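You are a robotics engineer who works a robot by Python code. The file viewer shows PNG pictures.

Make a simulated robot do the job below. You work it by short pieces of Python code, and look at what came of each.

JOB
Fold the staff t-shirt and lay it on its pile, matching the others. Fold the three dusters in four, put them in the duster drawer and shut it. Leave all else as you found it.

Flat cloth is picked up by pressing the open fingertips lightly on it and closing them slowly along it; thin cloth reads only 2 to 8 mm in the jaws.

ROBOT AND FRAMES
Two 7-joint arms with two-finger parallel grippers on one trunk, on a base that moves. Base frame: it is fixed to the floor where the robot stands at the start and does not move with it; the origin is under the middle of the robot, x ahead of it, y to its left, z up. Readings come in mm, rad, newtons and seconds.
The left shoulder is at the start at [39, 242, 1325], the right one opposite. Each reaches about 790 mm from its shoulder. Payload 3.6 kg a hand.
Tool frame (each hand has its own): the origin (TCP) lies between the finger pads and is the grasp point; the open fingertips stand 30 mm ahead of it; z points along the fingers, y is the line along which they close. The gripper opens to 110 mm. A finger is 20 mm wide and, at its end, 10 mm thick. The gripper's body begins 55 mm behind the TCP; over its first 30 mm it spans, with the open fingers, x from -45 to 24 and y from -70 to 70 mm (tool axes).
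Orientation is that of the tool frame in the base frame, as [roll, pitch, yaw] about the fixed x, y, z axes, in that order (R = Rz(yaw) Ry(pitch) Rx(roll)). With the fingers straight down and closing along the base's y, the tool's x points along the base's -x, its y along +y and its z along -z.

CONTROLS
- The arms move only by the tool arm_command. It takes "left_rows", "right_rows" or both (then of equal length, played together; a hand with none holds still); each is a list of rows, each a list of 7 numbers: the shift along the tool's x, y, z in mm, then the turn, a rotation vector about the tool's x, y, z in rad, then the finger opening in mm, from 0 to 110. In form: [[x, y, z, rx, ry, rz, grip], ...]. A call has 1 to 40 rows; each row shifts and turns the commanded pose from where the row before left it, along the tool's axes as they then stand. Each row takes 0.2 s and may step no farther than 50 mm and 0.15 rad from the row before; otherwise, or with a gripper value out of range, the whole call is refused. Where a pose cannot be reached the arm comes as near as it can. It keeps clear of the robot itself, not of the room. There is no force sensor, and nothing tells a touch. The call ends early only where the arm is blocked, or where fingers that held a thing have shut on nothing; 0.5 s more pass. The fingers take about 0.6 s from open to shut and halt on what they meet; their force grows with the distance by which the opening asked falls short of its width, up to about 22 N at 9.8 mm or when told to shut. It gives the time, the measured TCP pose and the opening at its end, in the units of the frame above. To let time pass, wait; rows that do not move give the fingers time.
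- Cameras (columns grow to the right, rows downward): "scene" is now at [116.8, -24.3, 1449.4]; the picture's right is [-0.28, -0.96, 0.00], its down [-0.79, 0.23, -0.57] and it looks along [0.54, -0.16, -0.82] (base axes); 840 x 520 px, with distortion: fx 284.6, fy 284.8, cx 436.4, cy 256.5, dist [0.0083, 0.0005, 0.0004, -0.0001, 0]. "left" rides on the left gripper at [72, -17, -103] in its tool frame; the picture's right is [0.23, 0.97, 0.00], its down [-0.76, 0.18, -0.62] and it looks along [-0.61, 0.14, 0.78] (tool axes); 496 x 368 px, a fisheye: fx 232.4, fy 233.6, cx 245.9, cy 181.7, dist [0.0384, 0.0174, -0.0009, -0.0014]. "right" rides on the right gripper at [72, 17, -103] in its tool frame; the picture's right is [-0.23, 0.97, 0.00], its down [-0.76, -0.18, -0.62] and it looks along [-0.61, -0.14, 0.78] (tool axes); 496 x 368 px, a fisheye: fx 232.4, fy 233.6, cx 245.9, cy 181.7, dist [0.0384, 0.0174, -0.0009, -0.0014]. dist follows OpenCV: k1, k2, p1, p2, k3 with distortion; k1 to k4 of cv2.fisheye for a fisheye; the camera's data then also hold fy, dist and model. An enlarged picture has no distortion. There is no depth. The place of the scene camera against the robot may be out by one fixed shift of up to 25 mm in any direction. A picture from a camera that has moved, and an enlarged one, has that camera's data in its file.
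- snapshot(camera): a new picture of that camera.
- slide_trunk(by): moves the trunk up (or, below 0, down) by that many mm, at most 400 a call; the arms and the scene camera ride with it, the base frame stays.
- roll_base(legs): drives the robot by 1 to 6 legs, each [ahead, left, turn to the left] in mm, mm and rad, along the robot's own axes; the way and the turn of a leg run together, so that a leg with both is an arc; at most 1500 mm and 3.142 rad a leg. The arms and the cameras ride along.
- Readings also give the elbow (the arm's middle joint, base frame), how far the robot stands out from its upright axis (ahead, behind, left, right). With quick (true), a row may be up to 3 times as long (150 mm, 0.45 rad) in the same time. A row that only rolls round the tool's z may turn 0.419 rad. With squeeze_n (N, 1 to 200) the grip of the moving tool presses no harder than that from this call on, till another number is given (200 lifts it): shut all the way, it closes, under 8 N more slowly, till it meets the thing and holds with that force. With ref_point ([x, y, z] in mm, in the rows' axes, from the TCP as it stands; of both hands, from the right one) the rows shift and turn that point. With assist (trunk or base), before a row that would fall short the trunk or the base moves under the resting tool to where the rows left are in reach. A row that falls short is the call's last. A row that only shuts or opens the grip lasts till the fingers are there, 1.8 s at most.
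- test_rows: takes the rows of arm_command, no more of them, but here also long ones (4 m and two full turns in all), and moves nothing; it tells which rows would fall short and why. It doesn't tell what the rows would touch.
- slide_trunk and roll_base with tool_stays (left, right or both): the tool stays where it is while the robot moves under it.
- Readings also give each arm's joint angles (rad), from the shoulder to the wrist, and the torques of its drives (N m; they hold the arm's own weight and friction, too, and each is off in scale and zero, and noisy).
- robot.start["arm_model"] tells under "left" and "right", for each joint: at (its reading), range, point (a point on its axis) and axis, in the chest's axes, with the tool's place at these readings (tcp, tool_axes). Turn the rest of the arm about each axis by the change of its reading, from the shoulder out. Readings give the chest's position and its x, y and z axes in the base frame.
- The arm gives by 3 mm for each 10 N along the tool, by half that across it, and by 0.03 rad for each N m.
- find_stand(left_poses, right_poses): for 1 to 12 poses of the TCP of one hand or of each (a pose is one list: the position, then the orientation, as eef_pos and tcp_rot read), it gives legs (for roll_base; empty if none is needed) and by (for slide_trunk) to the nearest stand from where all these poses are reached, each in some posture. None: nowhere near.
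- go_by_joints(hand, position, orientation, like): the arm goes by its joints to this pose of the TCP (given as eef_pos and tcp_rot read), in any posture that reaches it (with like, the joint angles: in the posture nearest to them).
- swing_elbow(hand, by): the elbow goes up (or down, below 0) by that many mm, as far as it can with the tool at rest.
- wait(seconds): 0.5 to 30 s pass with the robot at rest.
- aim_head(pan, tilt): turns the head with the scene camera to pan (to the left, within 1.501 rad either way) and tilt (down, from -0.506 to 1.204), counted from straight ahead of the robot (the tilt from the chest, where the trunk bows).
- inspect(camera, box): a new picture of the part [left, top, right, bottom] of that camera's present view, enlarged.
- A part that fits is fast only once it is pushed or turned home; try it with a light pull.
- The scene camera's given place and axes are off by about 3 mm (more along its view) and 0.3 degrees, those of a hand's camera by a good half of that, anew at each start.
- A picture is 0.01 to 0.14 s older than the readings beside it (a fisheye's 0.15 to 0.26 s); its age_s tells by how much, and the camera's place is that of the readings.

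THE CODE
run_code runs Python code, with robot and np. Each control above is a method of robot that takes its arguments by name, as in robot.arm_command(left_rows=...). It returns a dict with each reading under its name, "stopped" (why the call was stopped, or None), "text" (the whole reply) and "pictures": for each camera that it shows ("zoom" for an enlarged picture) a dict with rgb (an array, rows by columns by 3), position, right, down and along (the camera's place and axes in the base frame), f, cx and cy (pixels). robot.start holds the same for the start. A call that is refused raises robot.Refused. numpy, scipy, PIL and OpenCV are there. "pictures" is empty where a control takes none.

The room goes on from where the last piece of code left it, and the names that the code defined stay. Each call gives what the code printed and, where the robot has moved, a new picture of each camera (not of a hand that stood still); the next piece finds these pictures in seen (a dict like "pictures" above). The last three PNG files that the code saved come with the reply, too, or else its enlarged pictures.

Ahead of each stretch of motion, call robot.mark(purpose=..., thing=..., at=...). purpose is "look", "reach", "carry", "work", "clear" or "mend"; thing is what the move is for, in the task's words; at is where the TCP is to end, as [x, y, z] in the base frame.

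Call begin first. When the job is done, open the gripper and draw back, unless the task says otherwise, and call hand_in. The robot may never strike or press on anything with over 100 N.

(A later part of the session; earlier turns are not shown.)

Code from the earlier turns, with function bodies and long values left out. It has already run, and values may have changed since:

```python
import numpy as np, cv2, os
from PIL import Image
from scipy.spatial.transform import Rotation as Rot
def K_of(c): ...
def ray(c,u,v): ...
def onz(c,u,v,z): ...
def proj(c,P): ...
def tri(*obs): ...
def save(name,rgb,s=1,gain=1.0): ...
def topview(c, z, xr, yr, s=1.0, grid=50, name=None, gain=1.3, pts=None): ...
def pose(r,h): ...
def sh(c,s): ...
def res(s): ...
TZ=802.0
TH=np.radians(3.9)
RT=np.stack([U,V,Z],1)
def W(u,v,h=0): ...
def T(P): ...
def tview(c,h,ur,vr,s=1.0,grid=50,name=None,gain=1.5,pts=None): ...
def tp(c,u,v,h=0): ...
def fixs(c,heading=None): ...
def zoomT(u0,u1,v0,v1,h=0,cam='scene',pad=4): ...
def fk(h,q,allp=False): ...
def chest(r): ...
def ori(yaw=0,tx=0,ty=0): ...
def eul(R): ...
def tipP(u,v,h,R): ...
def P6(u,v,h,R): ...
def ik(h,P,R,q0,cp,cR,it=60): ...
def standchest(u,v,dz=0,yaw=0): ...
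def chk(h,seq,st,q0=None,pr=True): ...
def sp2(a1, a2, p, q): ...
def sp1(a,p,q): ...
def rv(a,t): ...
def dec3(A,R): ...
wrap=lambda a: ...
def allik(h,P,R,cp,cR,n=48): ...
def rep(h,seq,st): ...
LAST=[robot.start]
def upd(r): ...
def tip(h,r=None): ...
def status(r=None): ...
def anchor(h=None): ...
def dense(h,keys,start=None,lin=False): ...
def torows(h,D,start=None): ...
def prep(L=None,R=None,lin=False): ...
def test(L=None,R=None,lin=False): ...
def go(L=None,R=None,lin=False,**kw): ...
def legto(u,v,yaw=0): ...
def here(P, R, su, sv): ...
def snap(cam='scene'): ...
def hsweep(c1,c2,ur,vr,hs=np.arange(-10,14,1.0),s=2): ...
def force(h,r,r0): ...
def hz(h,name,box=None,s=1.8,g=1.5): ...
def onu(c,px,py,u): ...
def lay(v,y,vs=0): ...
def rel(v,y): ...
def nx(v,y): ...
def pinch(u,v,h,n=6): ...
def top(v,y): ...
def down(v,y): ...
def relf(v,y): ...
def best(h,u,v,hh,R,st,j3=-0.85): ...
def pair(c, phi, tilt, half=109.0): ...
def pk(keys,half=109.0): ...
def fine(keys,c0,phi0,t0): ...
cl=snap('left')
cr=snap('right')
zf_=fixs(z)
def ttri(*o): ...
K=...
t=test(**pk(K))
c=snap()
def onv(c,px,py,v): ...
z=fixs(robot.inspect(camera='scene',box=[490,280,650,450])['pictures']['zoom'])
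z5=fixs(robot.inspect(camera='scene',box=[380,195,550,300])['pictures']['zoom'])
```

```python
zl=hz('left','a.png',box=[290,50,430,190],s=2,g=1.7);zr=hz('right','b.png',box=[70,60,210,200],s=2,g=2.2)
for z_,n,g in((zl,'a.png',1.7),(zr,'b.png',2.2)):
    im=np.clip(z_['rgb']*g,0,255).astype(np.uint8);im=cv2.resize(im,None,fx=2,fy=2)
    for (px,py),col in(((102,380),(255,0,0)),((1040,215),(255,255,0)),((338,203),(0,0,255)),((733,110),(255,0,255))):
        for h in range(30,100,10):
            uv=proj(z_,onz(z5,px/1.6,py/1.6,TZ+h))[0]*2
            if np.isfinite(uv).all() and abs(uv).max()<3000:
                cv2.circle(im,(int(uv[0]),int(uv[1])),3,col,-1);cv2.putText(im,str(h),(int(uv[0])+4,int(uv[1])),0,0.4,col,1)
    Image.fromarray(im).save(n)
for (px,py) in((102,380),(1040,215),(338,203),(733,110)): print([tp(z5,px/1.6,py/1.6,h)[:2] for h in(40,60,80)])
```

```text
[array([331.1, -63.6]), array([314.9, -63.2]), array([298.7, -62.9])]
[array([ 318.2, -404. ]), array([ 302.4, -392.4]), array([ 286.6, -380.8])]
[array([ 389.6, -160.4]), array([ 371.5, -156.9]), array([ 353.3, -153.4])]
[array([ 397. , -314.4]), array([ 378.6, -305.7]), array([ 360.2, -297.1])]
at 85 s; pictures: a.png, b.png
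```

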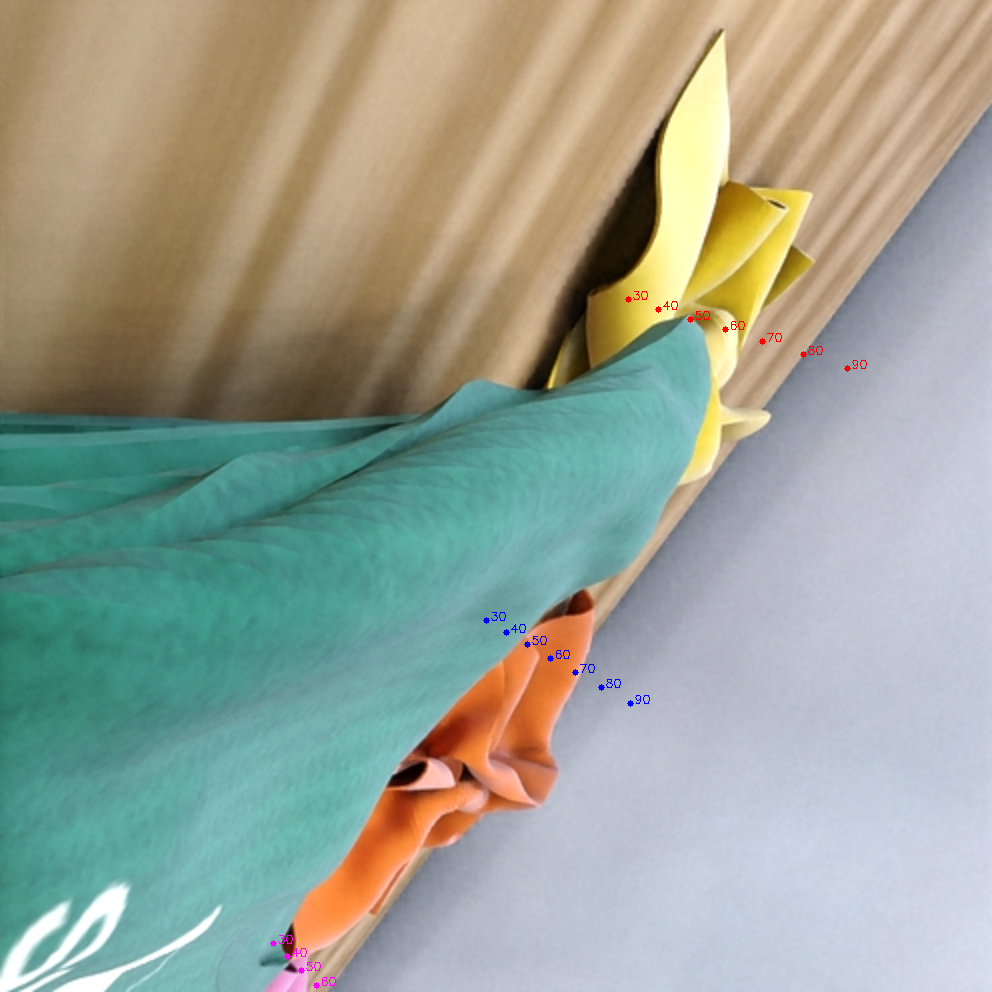

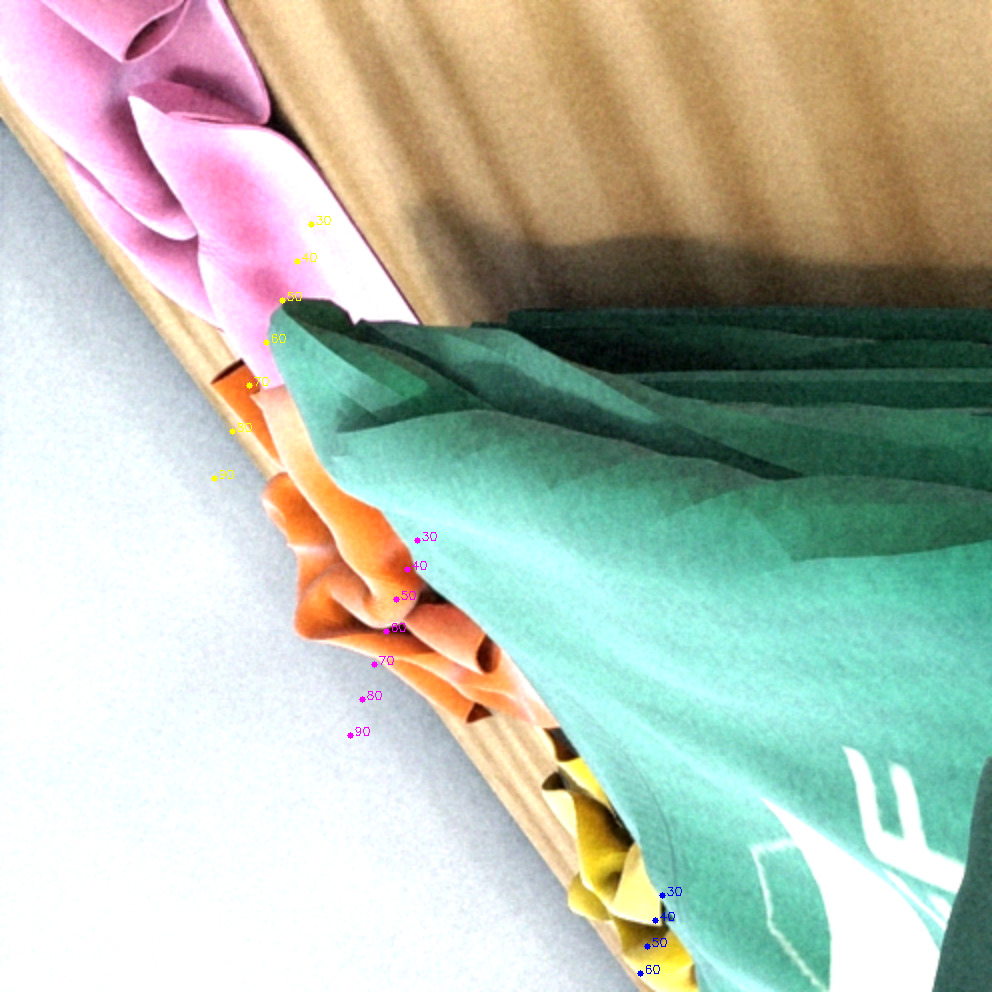

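```python
def elb(h,keys,j3=None,st=None,every=1):
    D=dense(h,keys);st=st or chest(LAST[0]);j3=LAST[0][h+'_joint angles'][2] if j3 is None else j3;out=[]
    for P,R,g in D[::every]+[D[-1]]:
        s,d=allik(h,P,R,*st,n=120);s=[x for x in s if x[0][5]<0 and abs(x[0][2])<2.2]
        out.append(T(min(s,key=lambda x:abs(x[0][2]-j3))[2]).round() if s else np.full(3,np.nan))
    return np.array(out)
print(elb('right',[(2,(39,-347,49),ori(180,33),None),(2,(36,-347,54),None,28),(2,(22,-347,85),ori(180,25),32),(3,(90,-347,130),ori(180,10),40)]))
for su,sv,yw in((-130,-60,-10),(-120,-40,-15),(-110,-70,-5)):
    st=standchest(su,sv,0,yw);print(su,sv,yw)
    for h,y,seq in(('left',90,((335,-110,48),(205,-260,235))),('right',90,((335,-362,48),(205,-215,235),(370,-500,0),(440,-340,0)))):
        for q in seq: print('  ',q,best(h,*q,ori(y),st))
```

```text
[[-315. -496.  315.]
 [-314. -497.  316.]
 [-315. -498.  317.]
 [-317. -499.  319.]
 [-312. -504.  325.]
 [-305. -511.  332.]
 [-285. -507.  327.]
 [-245. -505.  331.]
 [-202. -483.  319.]
 [-202. -483.  319.]]
-130 -60 -10
   (335, -110, 48) l D=543 m=0.38 q[ 0.7 -0.  -0.9  1.1  1.1 -1.9  1.5] el[150. 111. 291.] v-range [ 78. 136.]
   (205, -260, 235) l D=510 m=0.13 q[ 1.1 -0.3 -1.2  1.3  1.8 -2.4  2.5] el[188.  21. 390.] v-range None
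   (335, -362, 48) r D=538 m=0.80 q[ 0.8  0.4 -0.9  1.1  1.3 -1.8  0.9] el[  59. -435.  317.] v-range [-468. -291.]
   (205, -215, 235) r D=357 m=0.41 q[ 1.   0.5 -1.1  2.1  2.1 -2.5  2.2] el[  85. -465.  372.] v-range [-488. -465.]
   (370, -500, 0) r D=622 none
   (440, -340, 0) r D=651 none
-120 -40 -15
   (335, -110, 48) l D=529 m=0.44 q[ 0.7  0.  -0.8  1.2  1.1 -2.   1.7] el[170. 127. 282.] v-range [ 80. 150.]
   (205, -260, 235) l D=506 m=0.16 q[ 1.1 -0.2 -1.2  1.3  1.9 -2.4  2.6] el[209.  22. 389.] v-range [25. 27.]
   (335, -362, 48) r D=550 m=0.71 q[ 0.8  0.3 -0.9  1.   1.3 -1.8  0.8] el[  54. -410.  320.] v-range [-444. -278.]
   (205, -215, 235) r D=363 m=0.39 q[ 1.   0.5 -1.1  2.   2.1 -2.5  2.1] el[  65. -454.  370.] v-range [-480. -454.]
   (370, -500, 0) r D=638 none
   (440, -340, 0) r D=662 none
-110 -70 -5
   (335, -110, 48) l D=542 m=0.32 q[ 0.7 -0.1 -0.9  1.1  1.1 -1.9  1.5] el[145. 107. 287.] v-range [ 84. 136.]
   (205, -260, 235) l D=507 m=0.06 q[ 1.1 -0.3 -1.3  1.3  1.8 -2.4  2.5] el[185.  20. 385.] v-range None
   (335, -362, 48) r D=502 m=0.96 q[ 0.7  0.6 -0.9  1.4  1.4 -1.8  1. ] el[  70. -471.  310.] v-range [-504. -277.]
   (205, -215, 235) r D=321 m=0.42 q[ 1.   0.6 -1.1  2.2  2.1 -2.4  2.3] el[ 122. -480.  372.] v-range [-499. -480.]
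   (370, -500, 0) r D=586 m=0.91 q[ 0.8  0.5 -0.8  0.7  1.4 -1.4  0.4] el[ 108. -461.  337.] v-range [-477. -342.]
   (440, -340, 0) r D=614 none
at 85 s; pictures: none, as the robot has not moved
```

```python
r=upd(robot.swing_elbow(hand='right',by=-55));status()
def fin(v,y): return [(3,(39,v,49),ori(y,37),None)]
r=go(L=fin(-129,0),R=fin(-347,180))
robot.mark(purpose='clear',thing='staff t-shirt',at=[float(x) for x in tipP(18,-129,88,ori(0,30))])
def rl(v,y): return [(2,(36,v,55),None,28),(1,(29,v,64),None,31),(2,(18,v,90),ori(y,30),34)]
r=go(L=rl(-129,0),R=rl(-347,180))
zs=zoomT(-60,480,-560,0,h=45);tview(zs,50,(-60,500),(-560,20),s=1.6,name='a.png')
```

```text
t 86.1 stopped None base [-267.  -19.] -14.8 out [410.0, 290.0, 300.0, 480.0] chest [321.9, -40.4, 1325.3]
  left tip [  55.3 -129.4   50.5] z [ 0.62 -0.   -0.79] yaw 0 w 5.2 q [ 0.69  0.05 -1.7   1.62  0.75 -2.14  1.08] el [  6. 144. 269.]
  right tip [  55.6 -346.3   50.5] z [ 0.62  0.01 -0.79] yaw -180 w 8.0 q [-0.15  0.57 -0.37  1.99  0.53 -1.08 -0.96] el [-361. -409.  254.]
t 87.3 stopped None base [-267.  -19.] -14.8 out [400.0, 290.0, 300.0, 480.0] chest [322.3, -40.9, 1325.3]
  left tip [  38.3 -129.9   49.5] z [ 0.6  0.  -0.8] yaw 0 w 5.2 q [ 0.65  0.04 -1.69  1.63  0.76 -2.19  1.1 ] el [ -5. 143. 263.]
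  right tip [  38.7 -347.    49.7] z [ 0.6  0.  -0.8] yaw -180 w 8.0 q [-0.2   0.6  -0.36  2.03  0.52 -1.08 -0.94] el [-375. -414.  260.]
  err left [-0.7 -1.   0.4] tq [8.27, -7.08, 2.61, 4.57, -0.22, -0.04, -0.05]
  err right [-0.4 -0.1  0.6] tq [2.8, 5.77, 2.63, 7.78, -0.17, 0.14, 0.03]
t 89.4 stopped None base [-267.  -19.] -14.8 out [390.0, 290.0, 300.0, 500.0] chest [322.1, -40.8, 1325.1]
  left tip [  18.  -130.2   90.3] z [ 0.5  -0.   -0.87] yaw 0 w 34.2 q [ 0.6   0.04 -1.54  1.8   0.95 -2.41  1.11] el [-15. 148. 255.]
  right tip [  18.2 -346.6   89.4] z [ 0.5   0.   -0.87] yaw 180 w 34.0 q [-0.17  0.66 -0.33  2.2   0.75 -1.42 -0.8 ] el [-369. -431.  269.]
  err left [-0.  -1.1  0.3] tq [8.15, -8.52, 2.61, 4.83, -0.51, -0.09, 0.02]
  err right [ 0.2  0.3 -0.6] tq [3.31, 6.17, 2.86, 7.93, -0.3, 0.26, 0.04]
at 89 s; pictures: scene, right, left, a.png
```

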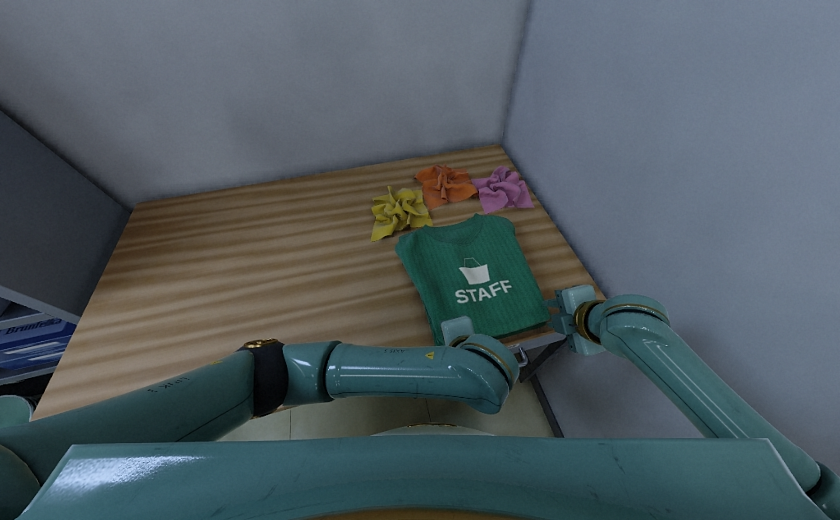

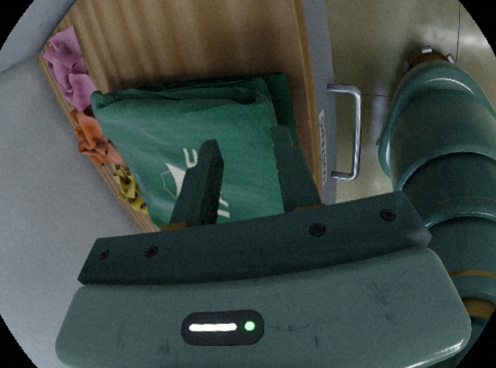

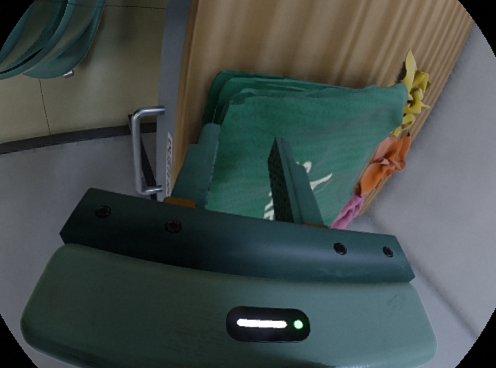

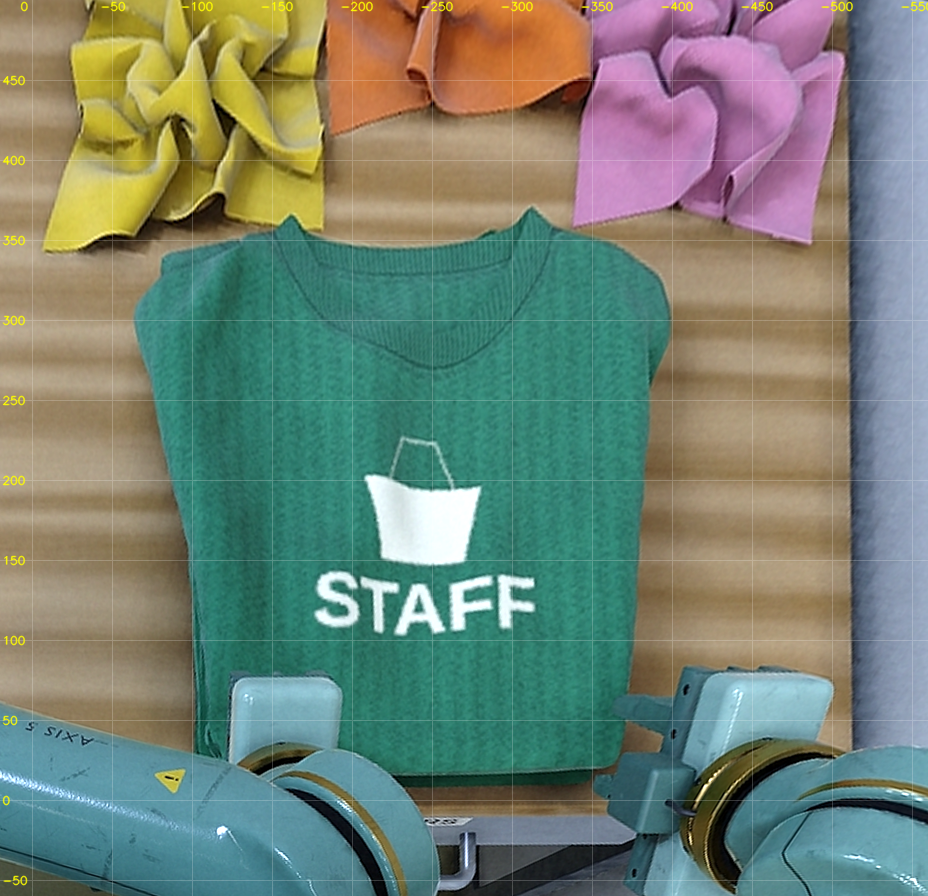

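```python
cr=snap('right');cl=snap('left')
x,y,a=LAST[0]['robot x, y, heading'];F_=np.array([np.cos(a),np.sin(a),0]);B_=np.array([x,y,0])
im=cv2.resize(np.clip(cr['rgb']*1.8,0,255).astype(np.uint8),None,fx=2.5,fy=2.5)
for d,col in((50,(0,255,0)),(100,(255,255,0)),(150,(255,0,0))):
    for zz in range(200,1100,100):
        uv=proj(cr,B_+d*F_+[0,0,zz])[0]*2.5
        cv2.circle(im,(int(uv[0]),int(uv[1])),3,col,-1);cv2.putText(im,str(zz),(int(uv[0])+4,int(uv[1])),0,0.4,col,1)
Image.fromarray(im).save('a.png')
zhl=hz('left','b.png',box=[100,85,200,215],s=1.5,g=1.6);zhr=hz('right','c.png',box=[290,65,390,205],s=1.5,g=1.8)
```

```text
at 89 s; pictures: a.png, b.png, c.png
```

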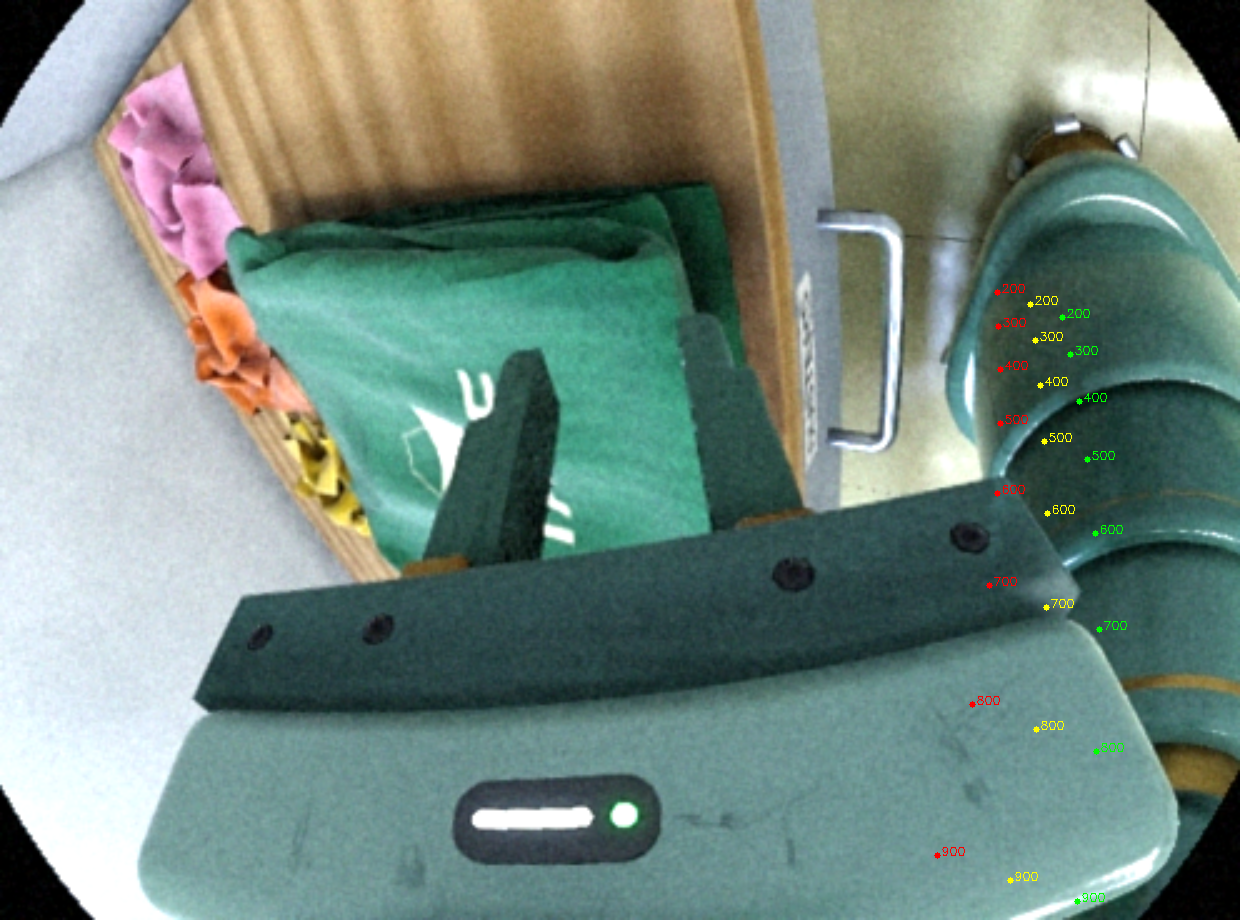

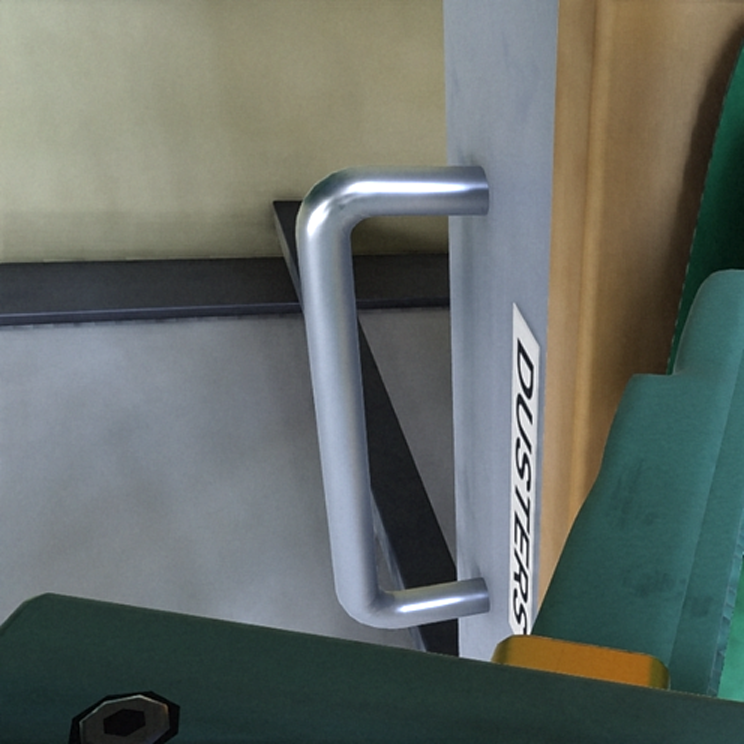

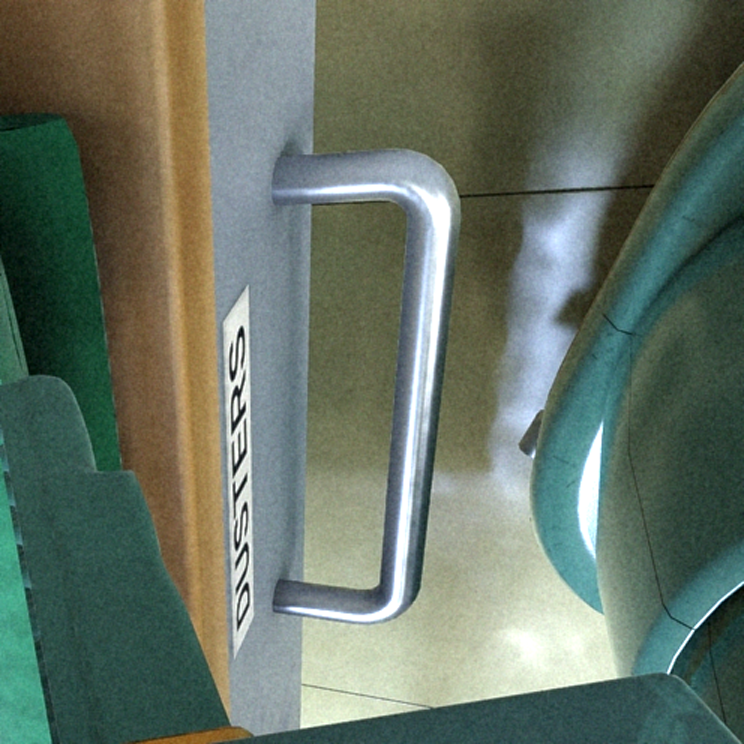

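```python
print('base l',ttri((zhl,487/1.5,191/1.5),(zhr,275/1.5,597/1.5)),'base r',ttri((zhl,487/1.5,596/1.5),(zhr,275/1.5,180/1.5)))
print('corner l',ttri((zhl,332/1.5,205/1.5),(zhr,395/1.5,598/1.5)),'corner r',ttri((zhl,362/1.5,602/1.5),(zhr,425/1.5,187/1.5)))
for su,sv,yw in((-135,-70,-10),(-135,-60,-18),(-140,-110,-10)):
    st=standchest(su,sv,0,yw);print(su,sv,yw)
    for h,seq in(('left',((335,-110,48,ori(270)),(205,-255,235,ori(230)),(330,-125,60,ori(270,0,-25)),(385,-15,0,ori(315)))),('right',((335,-362,48,ori(270)),(205,-215,235,ori(310)),(330,-347,60,ori(270,0,20)),(375,-180,0,ori(225))))):
        for q in seq: print('  ',q[:3],best(h,*q,st))
print(ori(270,0,-25)[:,2]@RT)
```

```text
base l (array([   7., -185.,  -85.]), [1.4, 1.4]) base r (array([   7., -323.,  -86.]), [1.0, 1.0])
corner l (array([ -29., -190.,  -87.]), [1.9, 1.9]) corner r (array([ -29., -319.,  -88.]), [0.1, 0.1])
-135 -70 -10
   (335, -110, 48) l D=542 m=0.40 q[ 0.7  0.  -0.8  1.1  1.1 -1.9 -1.6] el[147. 108. 291.] v-range [ 74. 134.]
   (205, -255, 235) l D=499 m=0.18 q[ 1.1 -0.2 -1.2  1.4  1.9 -2.4 -1.3] el[189.  26. 386.] v-range [28. 34.]
   (330, -125, 60) l D=507 m=0.61 q[ 0.6  0.2 -0.8  1.3  1.3 -1.5 -1.9] el[131. 178. 272.] v-range [ 77. 211.]
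   (385, -15, 0) l D=564 m=0.54 q[ 0.7  0.1 -0.8  0.9  1.1 -1.7 -1.2] el[160. 150. 296.] v-range [ 84. 171.]
   (335, -362, 48) r D=541 m=0.75 q[ 0.8  0.4 -0.9  1.1  1.3 -1.8 -2.3] el[  60. -437.  317.] v-range [-469. -296.]
   (205, -215, 235) r D=364 m=0.39 q[ 1.   0.5 -1.1  2.   2.1 -2.5 -1.7] el[  86. -465.  370.] v-range [-488. -465.]
   (330, -347, 60) r D=547 m=0.51 q[ 0.8  0.5 -0.9  1.1  1.7 -1.6 -2.5] el[  51. -466.  329.] v-range [-493. -319.]
   (375, -180, 0) r D=611 none
-135 -60 -18
   (335, -110, 48) l D=517 m=0.55 q[ 0.7  0.2 -0.8  1.3  1.2 -2.  -1.5] el[169. 127. 279.] v-range [ 59. 150.]
   (205, -255, 235) l D=481 m=0.28 q[ 1.  -0.1 -1.1  1.5  1.9 -2.6 -1.2] el[206.  20. 364.] v-range [17. 31.]
   (330, -125, 60) l D=482 m=0.81 q[ 0.6  0.4 -0.9  1.5  1.3 -1.4 -1.7] el[169. 207. 280.] v-range [ 70. 224.]
   (385, -15, 0) l D=539 m=0.76 q[ 0.7  0.4 -0.9  1.1  1.2 -1.7 -1. ] el[189. 184. 294.] v-range [ 63. 196.]
   (335, -362, 48) r D=572 m=0.54 q[ 0.9  0.1 -0.9  0.8  1.2 -1.7 -2.4] el[  54. -393.  330.] v-range [-425. -313.]
   (205, -215, 235) r D=393 m=0.33 q[ 1.   0.3 -1.1  1.9  2.1 -2.5 -1.8] el[  53. -443.  363.] v-range [-475. -443.]
   (330, -347, 60) r D=578 m=0.35 q[ 0.9  0.2 -0.9  0.8  1.6 -1.6 -2.7] el[  50. -420.  341.] v-range [-446. -350.]
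   (375, -180, 0) r D=637 none
-140 -110 -10
   (335, -110, 48) l D=526 m=0.51 q[ 0.7  0.1 -0.8  1.2  1.2 -2.  -1.6] el[139. 103. 283.] v-range [ 31. 133.]
   (205, -255, 235) l D=469 m=0.31 q[ 1.1 -0.1 -1.2  1.6  1.9 -2.4 -1.3] el[196.  23. 376.] v-range [16. 33.]
   (330, -125, 60) l D=497 m=0.76 q[ 0.6  0.4 -0.9  1.4  1.4 -1.5 -1.9] el[134. 180. 284.] v-range [ 59. 204.]
   (385, -15, 0) l D=557 m=0.63 q[ 0.7  0.2 -0.8  1.   1.1 -1.7 -1.2] el[152. 140. 293.] v-range [ 51. 163.]
   (335, -362, 48) r D=543 m=0.68 q[ 0.8  0.3 -0.9  1.1  1.3 -1.8 -2.2] el[  64. -452.  312.] v-range [-487. -328.]
   (205, -215, 235) r D=381 m=0.31 q[ 1.   0.3 -1.1  2.   2.1 -2.6 -1.6] el[  97. -466.  360.] v-range [-494. -466.]
   (330, -347, 60) r D=544 m=0.59 q[ 0.8  0.4 -0.9  1.1  1.6 -1.6 -2.4] el[  53. -486.  321.] v-range [-516. -333.]
   (375, -180, 0) r D=625 none
[-0.         -0.42261826 -0.90630779]
at 89 s; pictures: none, as the robot has not moved
```

```python
def heret(q,R,su,sv,yw):
    x,y,a=LAST[0]['robot x, y, heading'];b=W(su,sv);b[2]=0;M=Rot.from_euler('z',a-TH-np.radians(yw)).as_matrix()
    return T(np.array([x,y,0])+M@(W(*q)-b)),M@R
ST=(-137,-85,-12)
ql,Rl=heret((345,-110,115),ori(270),*ST);qr,Rr=heret((345,-362,115),ori(270),*ST);print(ql,qr)
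robot.mark(purpose='mend',thing='staff t-shirt: flared shoulders',at=[float(x) for x in tipP(335,-110,50,ori(270))])
Lk=[(13,ql,Rl,50)];Rk=[(13,qr,Rr,50)]
t=test(L=Lk,R=Rk)
if 'every row' in t['text']:
    r=go(L=Lk,R=Rk)
    if tip('right')[2]>100 and T(r['right_elbow'])[1]>-425:
        r=upd(robot.roll_base(legs=[legto(*ST)]));anchor();status()
        zl=hz('left','b.png',box=[100,40,400,230],s=2,g=1.7);zr=hz('right','c.png',box=[100,40,400,230],s=2,g=2.2)
```

```text
[213.60459101 -67.41050493 115.        ] [ 201.3550808  -319.11260961  115.        ]
13 rows: every row is in reach
t 93.0 stopped None base [-267.  -19.] -14.8 out [630.0, 290.0, 380.0, 390.0] chest [322.4, -40.7, 1325.3]
  left tip [213.2 -67.7 115.2] z [ 0.  0. -1.] yaw -93 w 50.2 q [ 1.15  0.31 -1.46  1.35  1.66 -1.73 -1.35] el [113. 200. 385.]
  right tip [ 201.8 -318.2  115.4] z [ 0.  0. -1.] yaw -93 w 51.0 q [ 0.89  0.29 -0.84  1.18  1.43 -2.02 -2.09] el [ -80. -392.  333.]
  err left [-0.4 -0.3  0.2] tq [16.83, -1.81, 4.28, 2.64, -0.12, 0.17, 0.05]
  err right [0.4 0.9 0.4] tq [10.85, 0.79, 3.78, 6.64, -0.11, 0.06, 0.05]
t 95.5 stopped None base [-138.  -83.] -12.3 out [630.0, 310.0, 380.0, 390.0] chest [456.9, -96.2, 1325.4]
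  left tip [ 345.  -110.7  115.8] z [ 0.  0. -1.] yaw -90 w 50.2 q [ 1.15  0.31 -1.46  1.35  1.66 -1.73 -1.35] el [233. 151. 385.]
  right tip [ 345.8 -361.6  115.7] z [ 0.01  0.   -1.  ] yaw -90 w 51.0 q [ 0.89  0.3  -0.84  1.18  1.43 -2.02 -2.09] el [  69. -448.  333.]
at 96 s; pictures: scene, right, left, b.png, c.png
```

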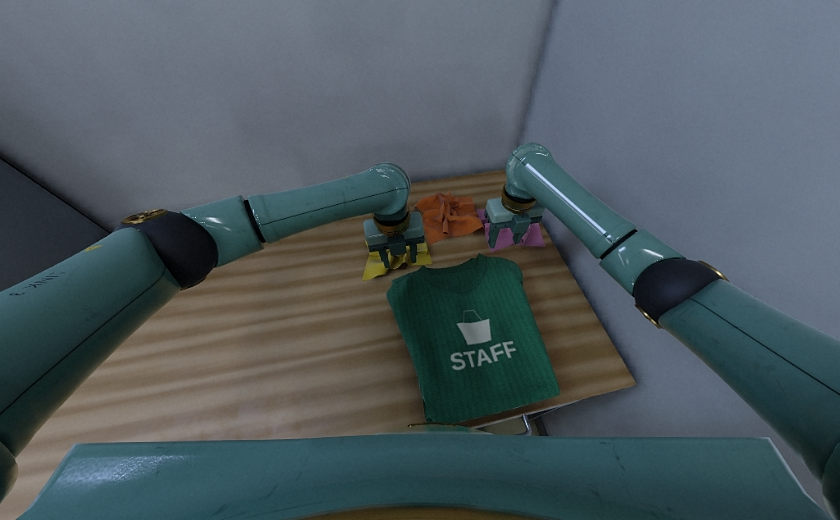

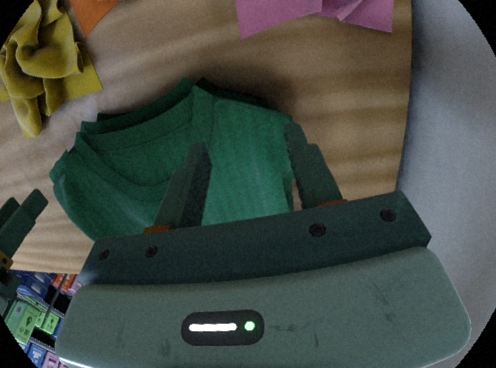

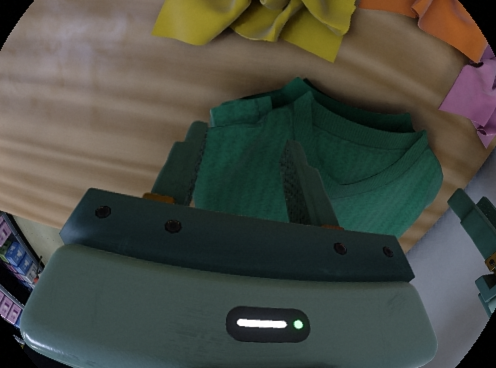

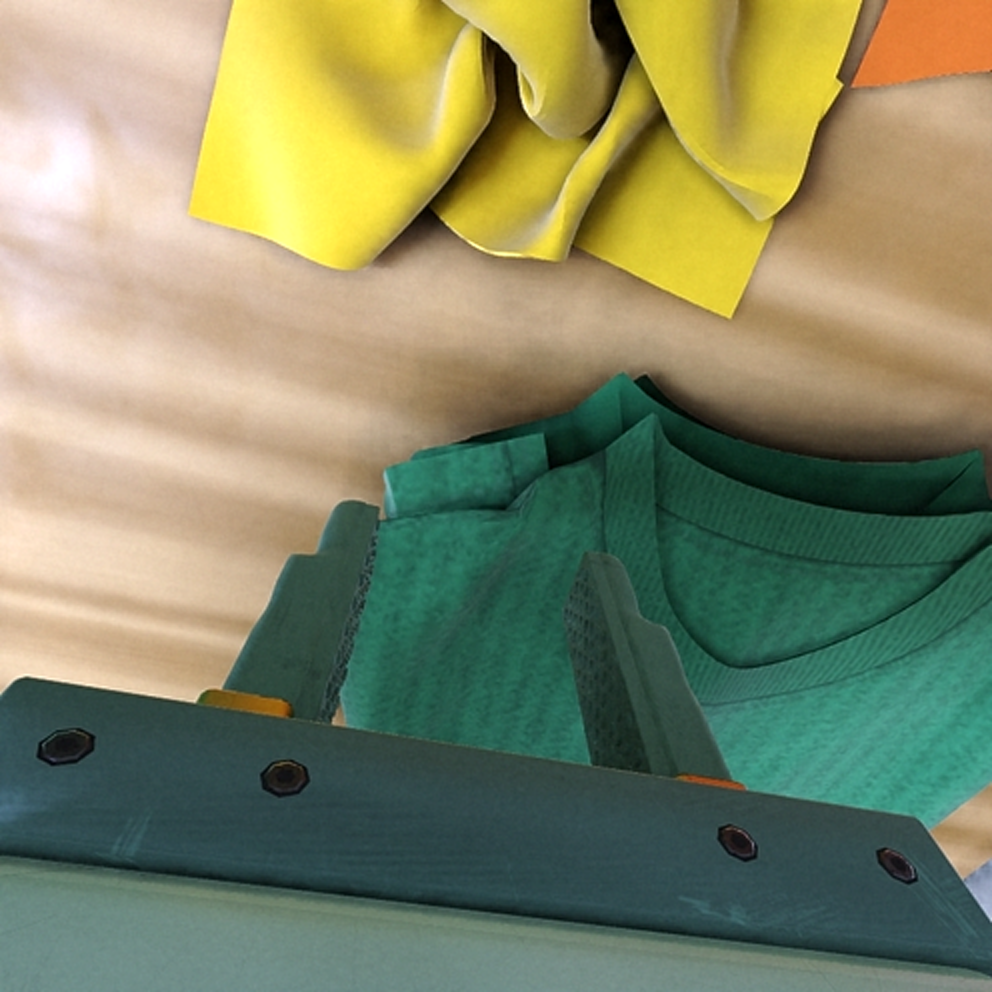

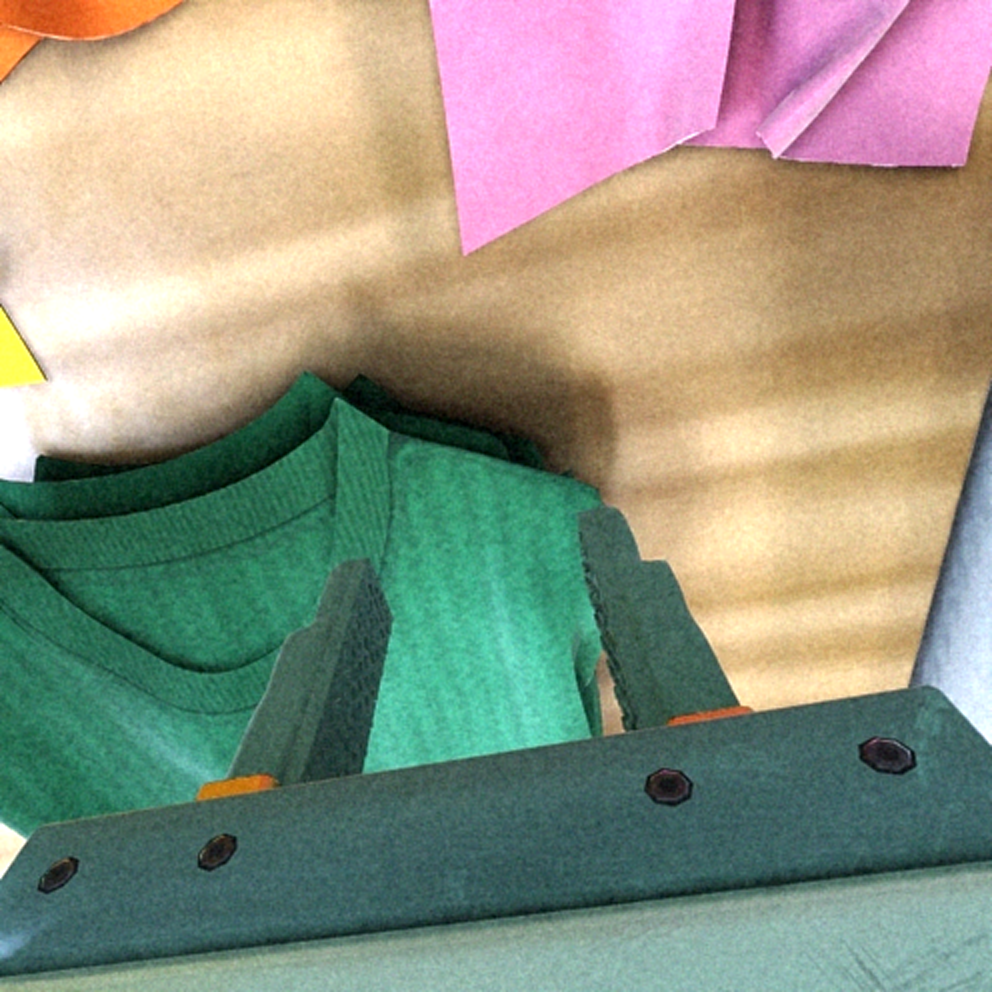

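```python
zl=hz('left','b.png',box=[190,70,320,200],s=2,g=2.2);zr=hz('right','c.png',box=[180,60,310,190],s=2,g=2.4)
z6=fixs(robot.inspect(camera='scene',box=[378,245,540,345])['pictures']['zoom']);save('a.png',z6['rgb'],1.6,2.0)
```

```text
at 96 s; pictures: b.png, c.png, a.png
```

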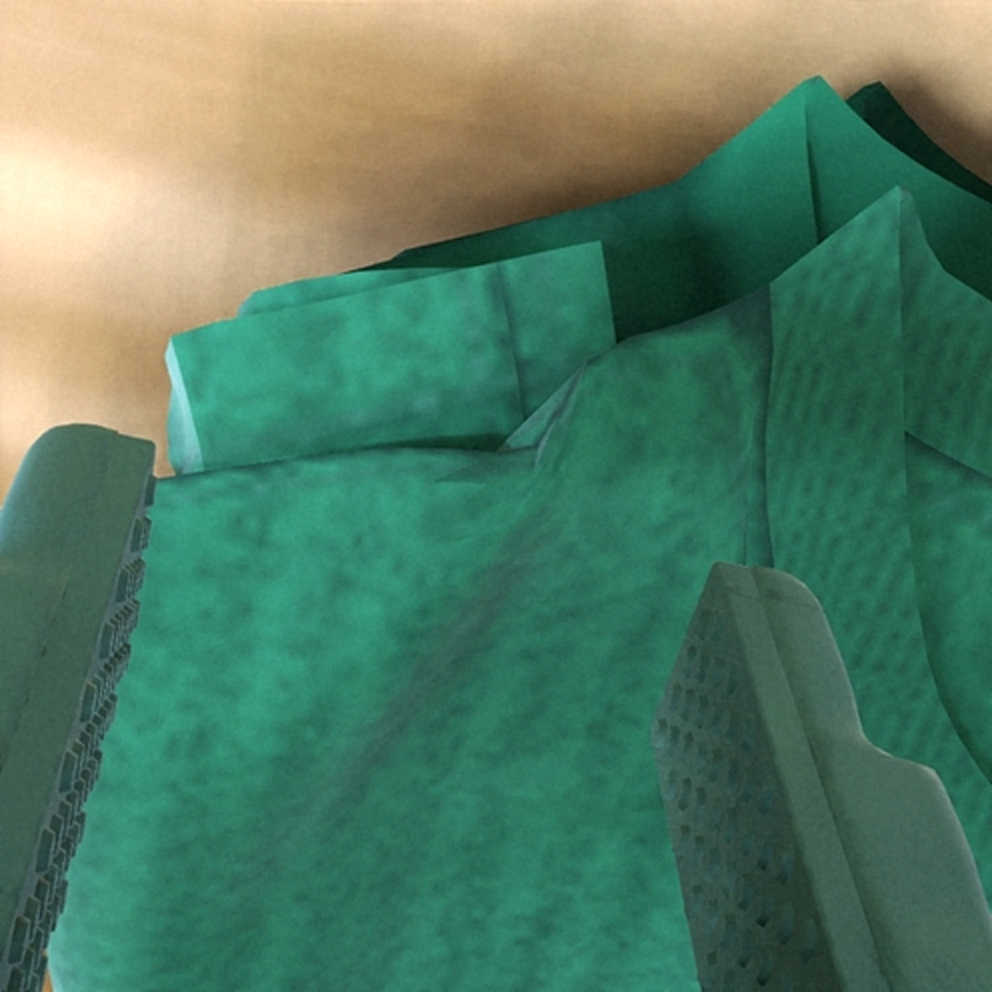

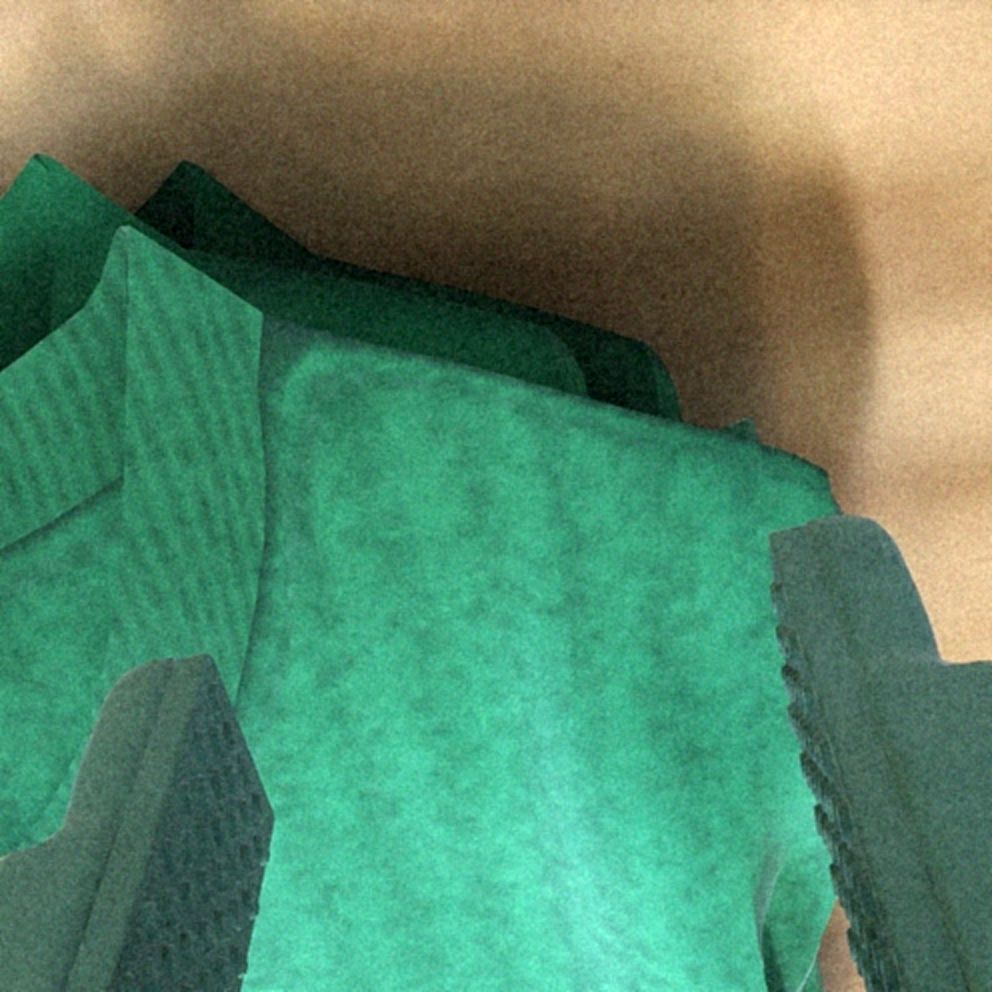

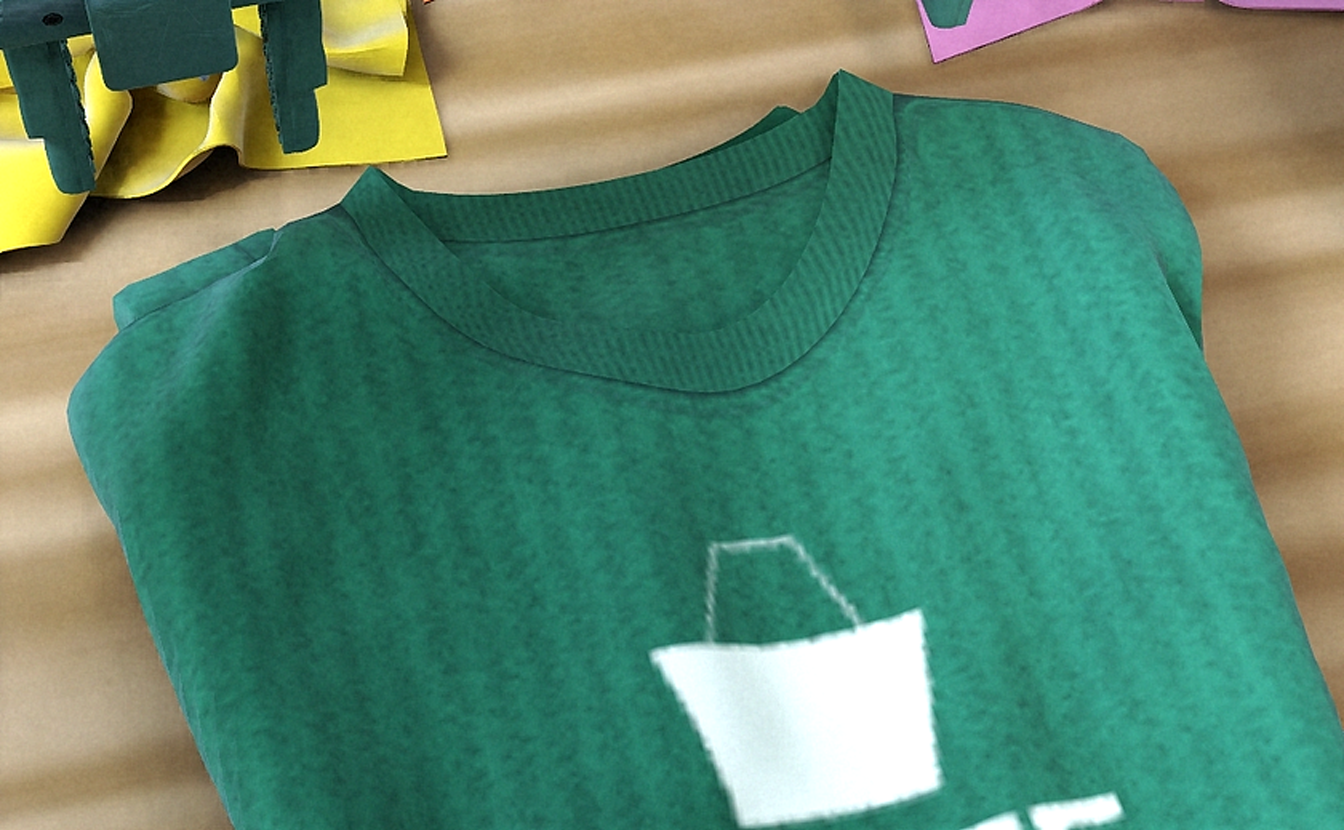

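```python
print('piece corner',ttri((z6,115/1.6,296/1.6),(zl,85,169)),'piece right',ttri((z6,275/1.6,230/1.6),(zl,300.5,120.5)))
print('collar tip L',ttri((z6,372/1.6,166/1.6),(zl,450,93)),'collar tip R',ttri((z6,840/1.6,69/1.6),(zr,63.5,113)))
print('collar base L',ttri((z6,340/1.6,205/1.6),(zl,385,141)),'collar base R',ttri((z6,892/1.6,93/1.6),(zr,131,157)))
print('pile tip R',ttri((z6,780/1.6,106/1.6),(zr,19,77)))
z7=zoomT(0,380,-410,-50,h=50)
def hmap(c1,c2,ur,vr,hs,s=1.0,win=9):
    sc=[]
    for h in hs:
        ims=[]
        for c in(c1,c2):
            a=tview(c,h,ur,vr,s=s,grid=0,gain=1).astype(np.float32)[...,1]
            a=cv2.GaussianBlur(a,(0,0),0.9)-cv2.GaussianBlur(a,(0,0),4);ims.append(np.clip(a,-6,6))
        a,b=ims;g=lambda x:cv2.GaussianBlur(x,(0,0),win)
        sc.append(g(a*b)/np.sqrt(g(a*a)*g(b*b)+1e-6))
    sc=np.array(sc);return np.array(hs)[sc.argmax(0)],sc.max(0)
Hm,Q=hmap(zs,z7,(0,380),(-410,-50),np.arange(28,95,2.0))
print('     ',' '.join(f'{v:5d}' for v in range(-60,-410,-20)))
for u in range(360,0,-20): print(f'{u:4d} ',' '.join((f'{Hm[380-u,-50-v]:5.0f}' if Q[380-u,-50-v]>0.45 else '    .') for v in range(-60,-410,-20)))
tview(z7,55,(-20,420),(-460,0),s=2,name='a.png',gain=1.8);
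```

```text
piece corner (array([339., -83.,  53.]), [1.5, 1.5]) piece right (array([ 359., -133.,   41.]), [0.8, 0.8])
collar tip L (array([ 374., -166.,   43.]), [0.4, 0.4]) collar tip R (array([ 378., -319.,   42.]), [2.2, 2.2])
collar base L (array([ 360., -154.,   46.]), [0.4, 0.4]) collar base R (array([ 364., -332.,   44.]), [2.4, 2.4])
pile tip R (array([ 384., -304.,   18.]), [2.2, 2.2])
        -60   -80  -100  -120  -140  -160  -180  -200  -220  -240  -260  -280  -300  -320  -340  -360  -380  -400
 360      .     .     .    34     .     .    28    28    28    28    28     .    30    30    36     .    36     .
 340      .     .    44    40     .    38    36    32    32    32    32    32    32    34    38    40    38    36
 320      .     .    50    56    44    40    40    94    94    36    34    32    60    42    42    46    42    30
 300      .     .    58    48    42    40    44    46     .     .    38     .    42    42    42    52    52     .
 280      .     .    58    48    42    42    44    50    50    46    42    42    42    42    42    54    52     .
 260      .     .    58    46    42    40    46    50    50    44    40    40    42    42    42    56    52     .
 240      .    44    58    48    42    42    44    50    50    42    38    40    42    42    44    56    58    54
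 220      .     .    58    52    44    42    44    50    48    42    36    36    42    42    46    56    58     .
 200      .     .    46    54    46    42    44    50    50    42    40    40    42    42    50    56     .     .
 180      .     .    44    58    48    44    48    50    46    42    40    28    44    44    52    56     .     .
 160     94    42    40    62    50    48    52    52    46    44    42    42    46    46    52    56     .     .
 140      .     .    34    62    54    52    58    56    46    44    40    50    48    46    52    58     .     .
 120      .     .     .    38    56    54    58    54    38    42    38    50    46    46    52    58     .     .
 100      .     .     .    58    56    54    56    56    44    42    46    50    48    46    50    54    30     .
  80      .     .     .     .     .     .     .    52    44    42    44    44    44    46    48    56    46    36
  60      .     .     .     .     .     .     .     .    44    42    42    42    44    46    48    52     .     .
  40      .     .     .     .     .     .     .     .    46    46    44    46    46    48    50    50    30     .
  20      .     .     .     .     .     .     .     .     .    42    40    40    42    42    44     .     .     .
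at 96 s; pictures: a.png
```

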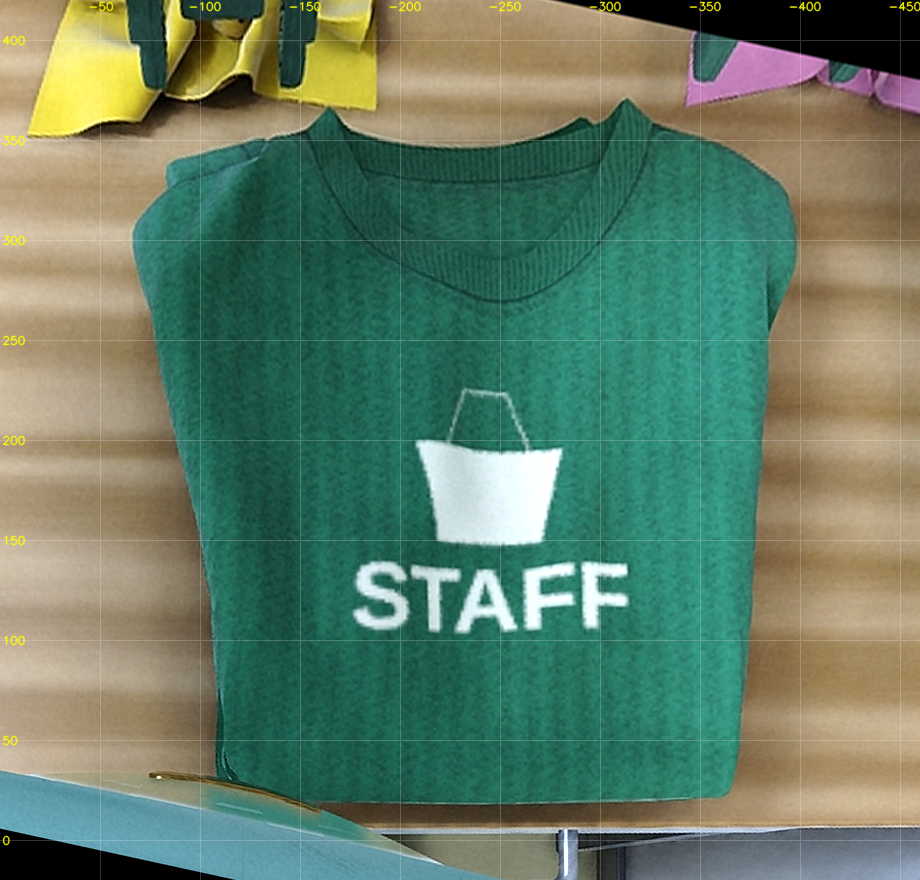

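```python
import shutil,importlib.util,multiprocessing
print([(c,shutil.which(c)) for c in('gcc','cc','g++','clang','tcc')],multiprocessing.cpu_count())
print([(m,importlib.util.find_spec(m) is not None) for m in('numba','cffi','matplotlib')])
```

```text
[('gcc', None), ('cc', None), ('g++', None), ('clang', None), ('tcc', None)] 2
[('numba', False), ('cffi', False), ('matplotlib', False)]
at 96 s; pictures: none, as the robot has not moved
```

```python
r0=LAST[0]
r=go(L=[(3,(316,-114,70),None,48),(2,(314,-114,45),None,None)])
print(force('left',r,r0))
hz('left','b.png',box=[170,70,330,200],s=2,g=2.2)
z=fixs(robot.inspect(camera='scene',box=[370,255,470,325])['pictures']['zoom']);save('a.png',z['rgb'],1.2,2.0)
```

```text
t 96.9 stopped None base [-138.  -83.] -12.3 out [630.0, 310.0, 360.0, 390.0] chest [457.5, -96.7, 1325.3]
  left tip [ 314.  -114.1   45. ] z [-0.  0. -1.] yaw -90 w 47.2 q [ 1.02  0.27 -1.5   1.3   1.5  -1.59 -1.38] el [211. 144. 348.]
  right tip [ 346.4 -362.4  115.1] z [ 0.01  0.   -1.  ] yaw -90 w 51.0 q [ 0.89  0.3  -0.84  1.18  1.43 -2.02 -2.09] el [  69. -449.  333.]
  err left [ 0.  -0.1  0. ] tq [15.07, -1.65, 3.78, 2.94, -0.13, 0.21, 0.03]
[0.8 0.6 3.2]
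at 97 s; pictures: scene, left, b.png, a.png
```

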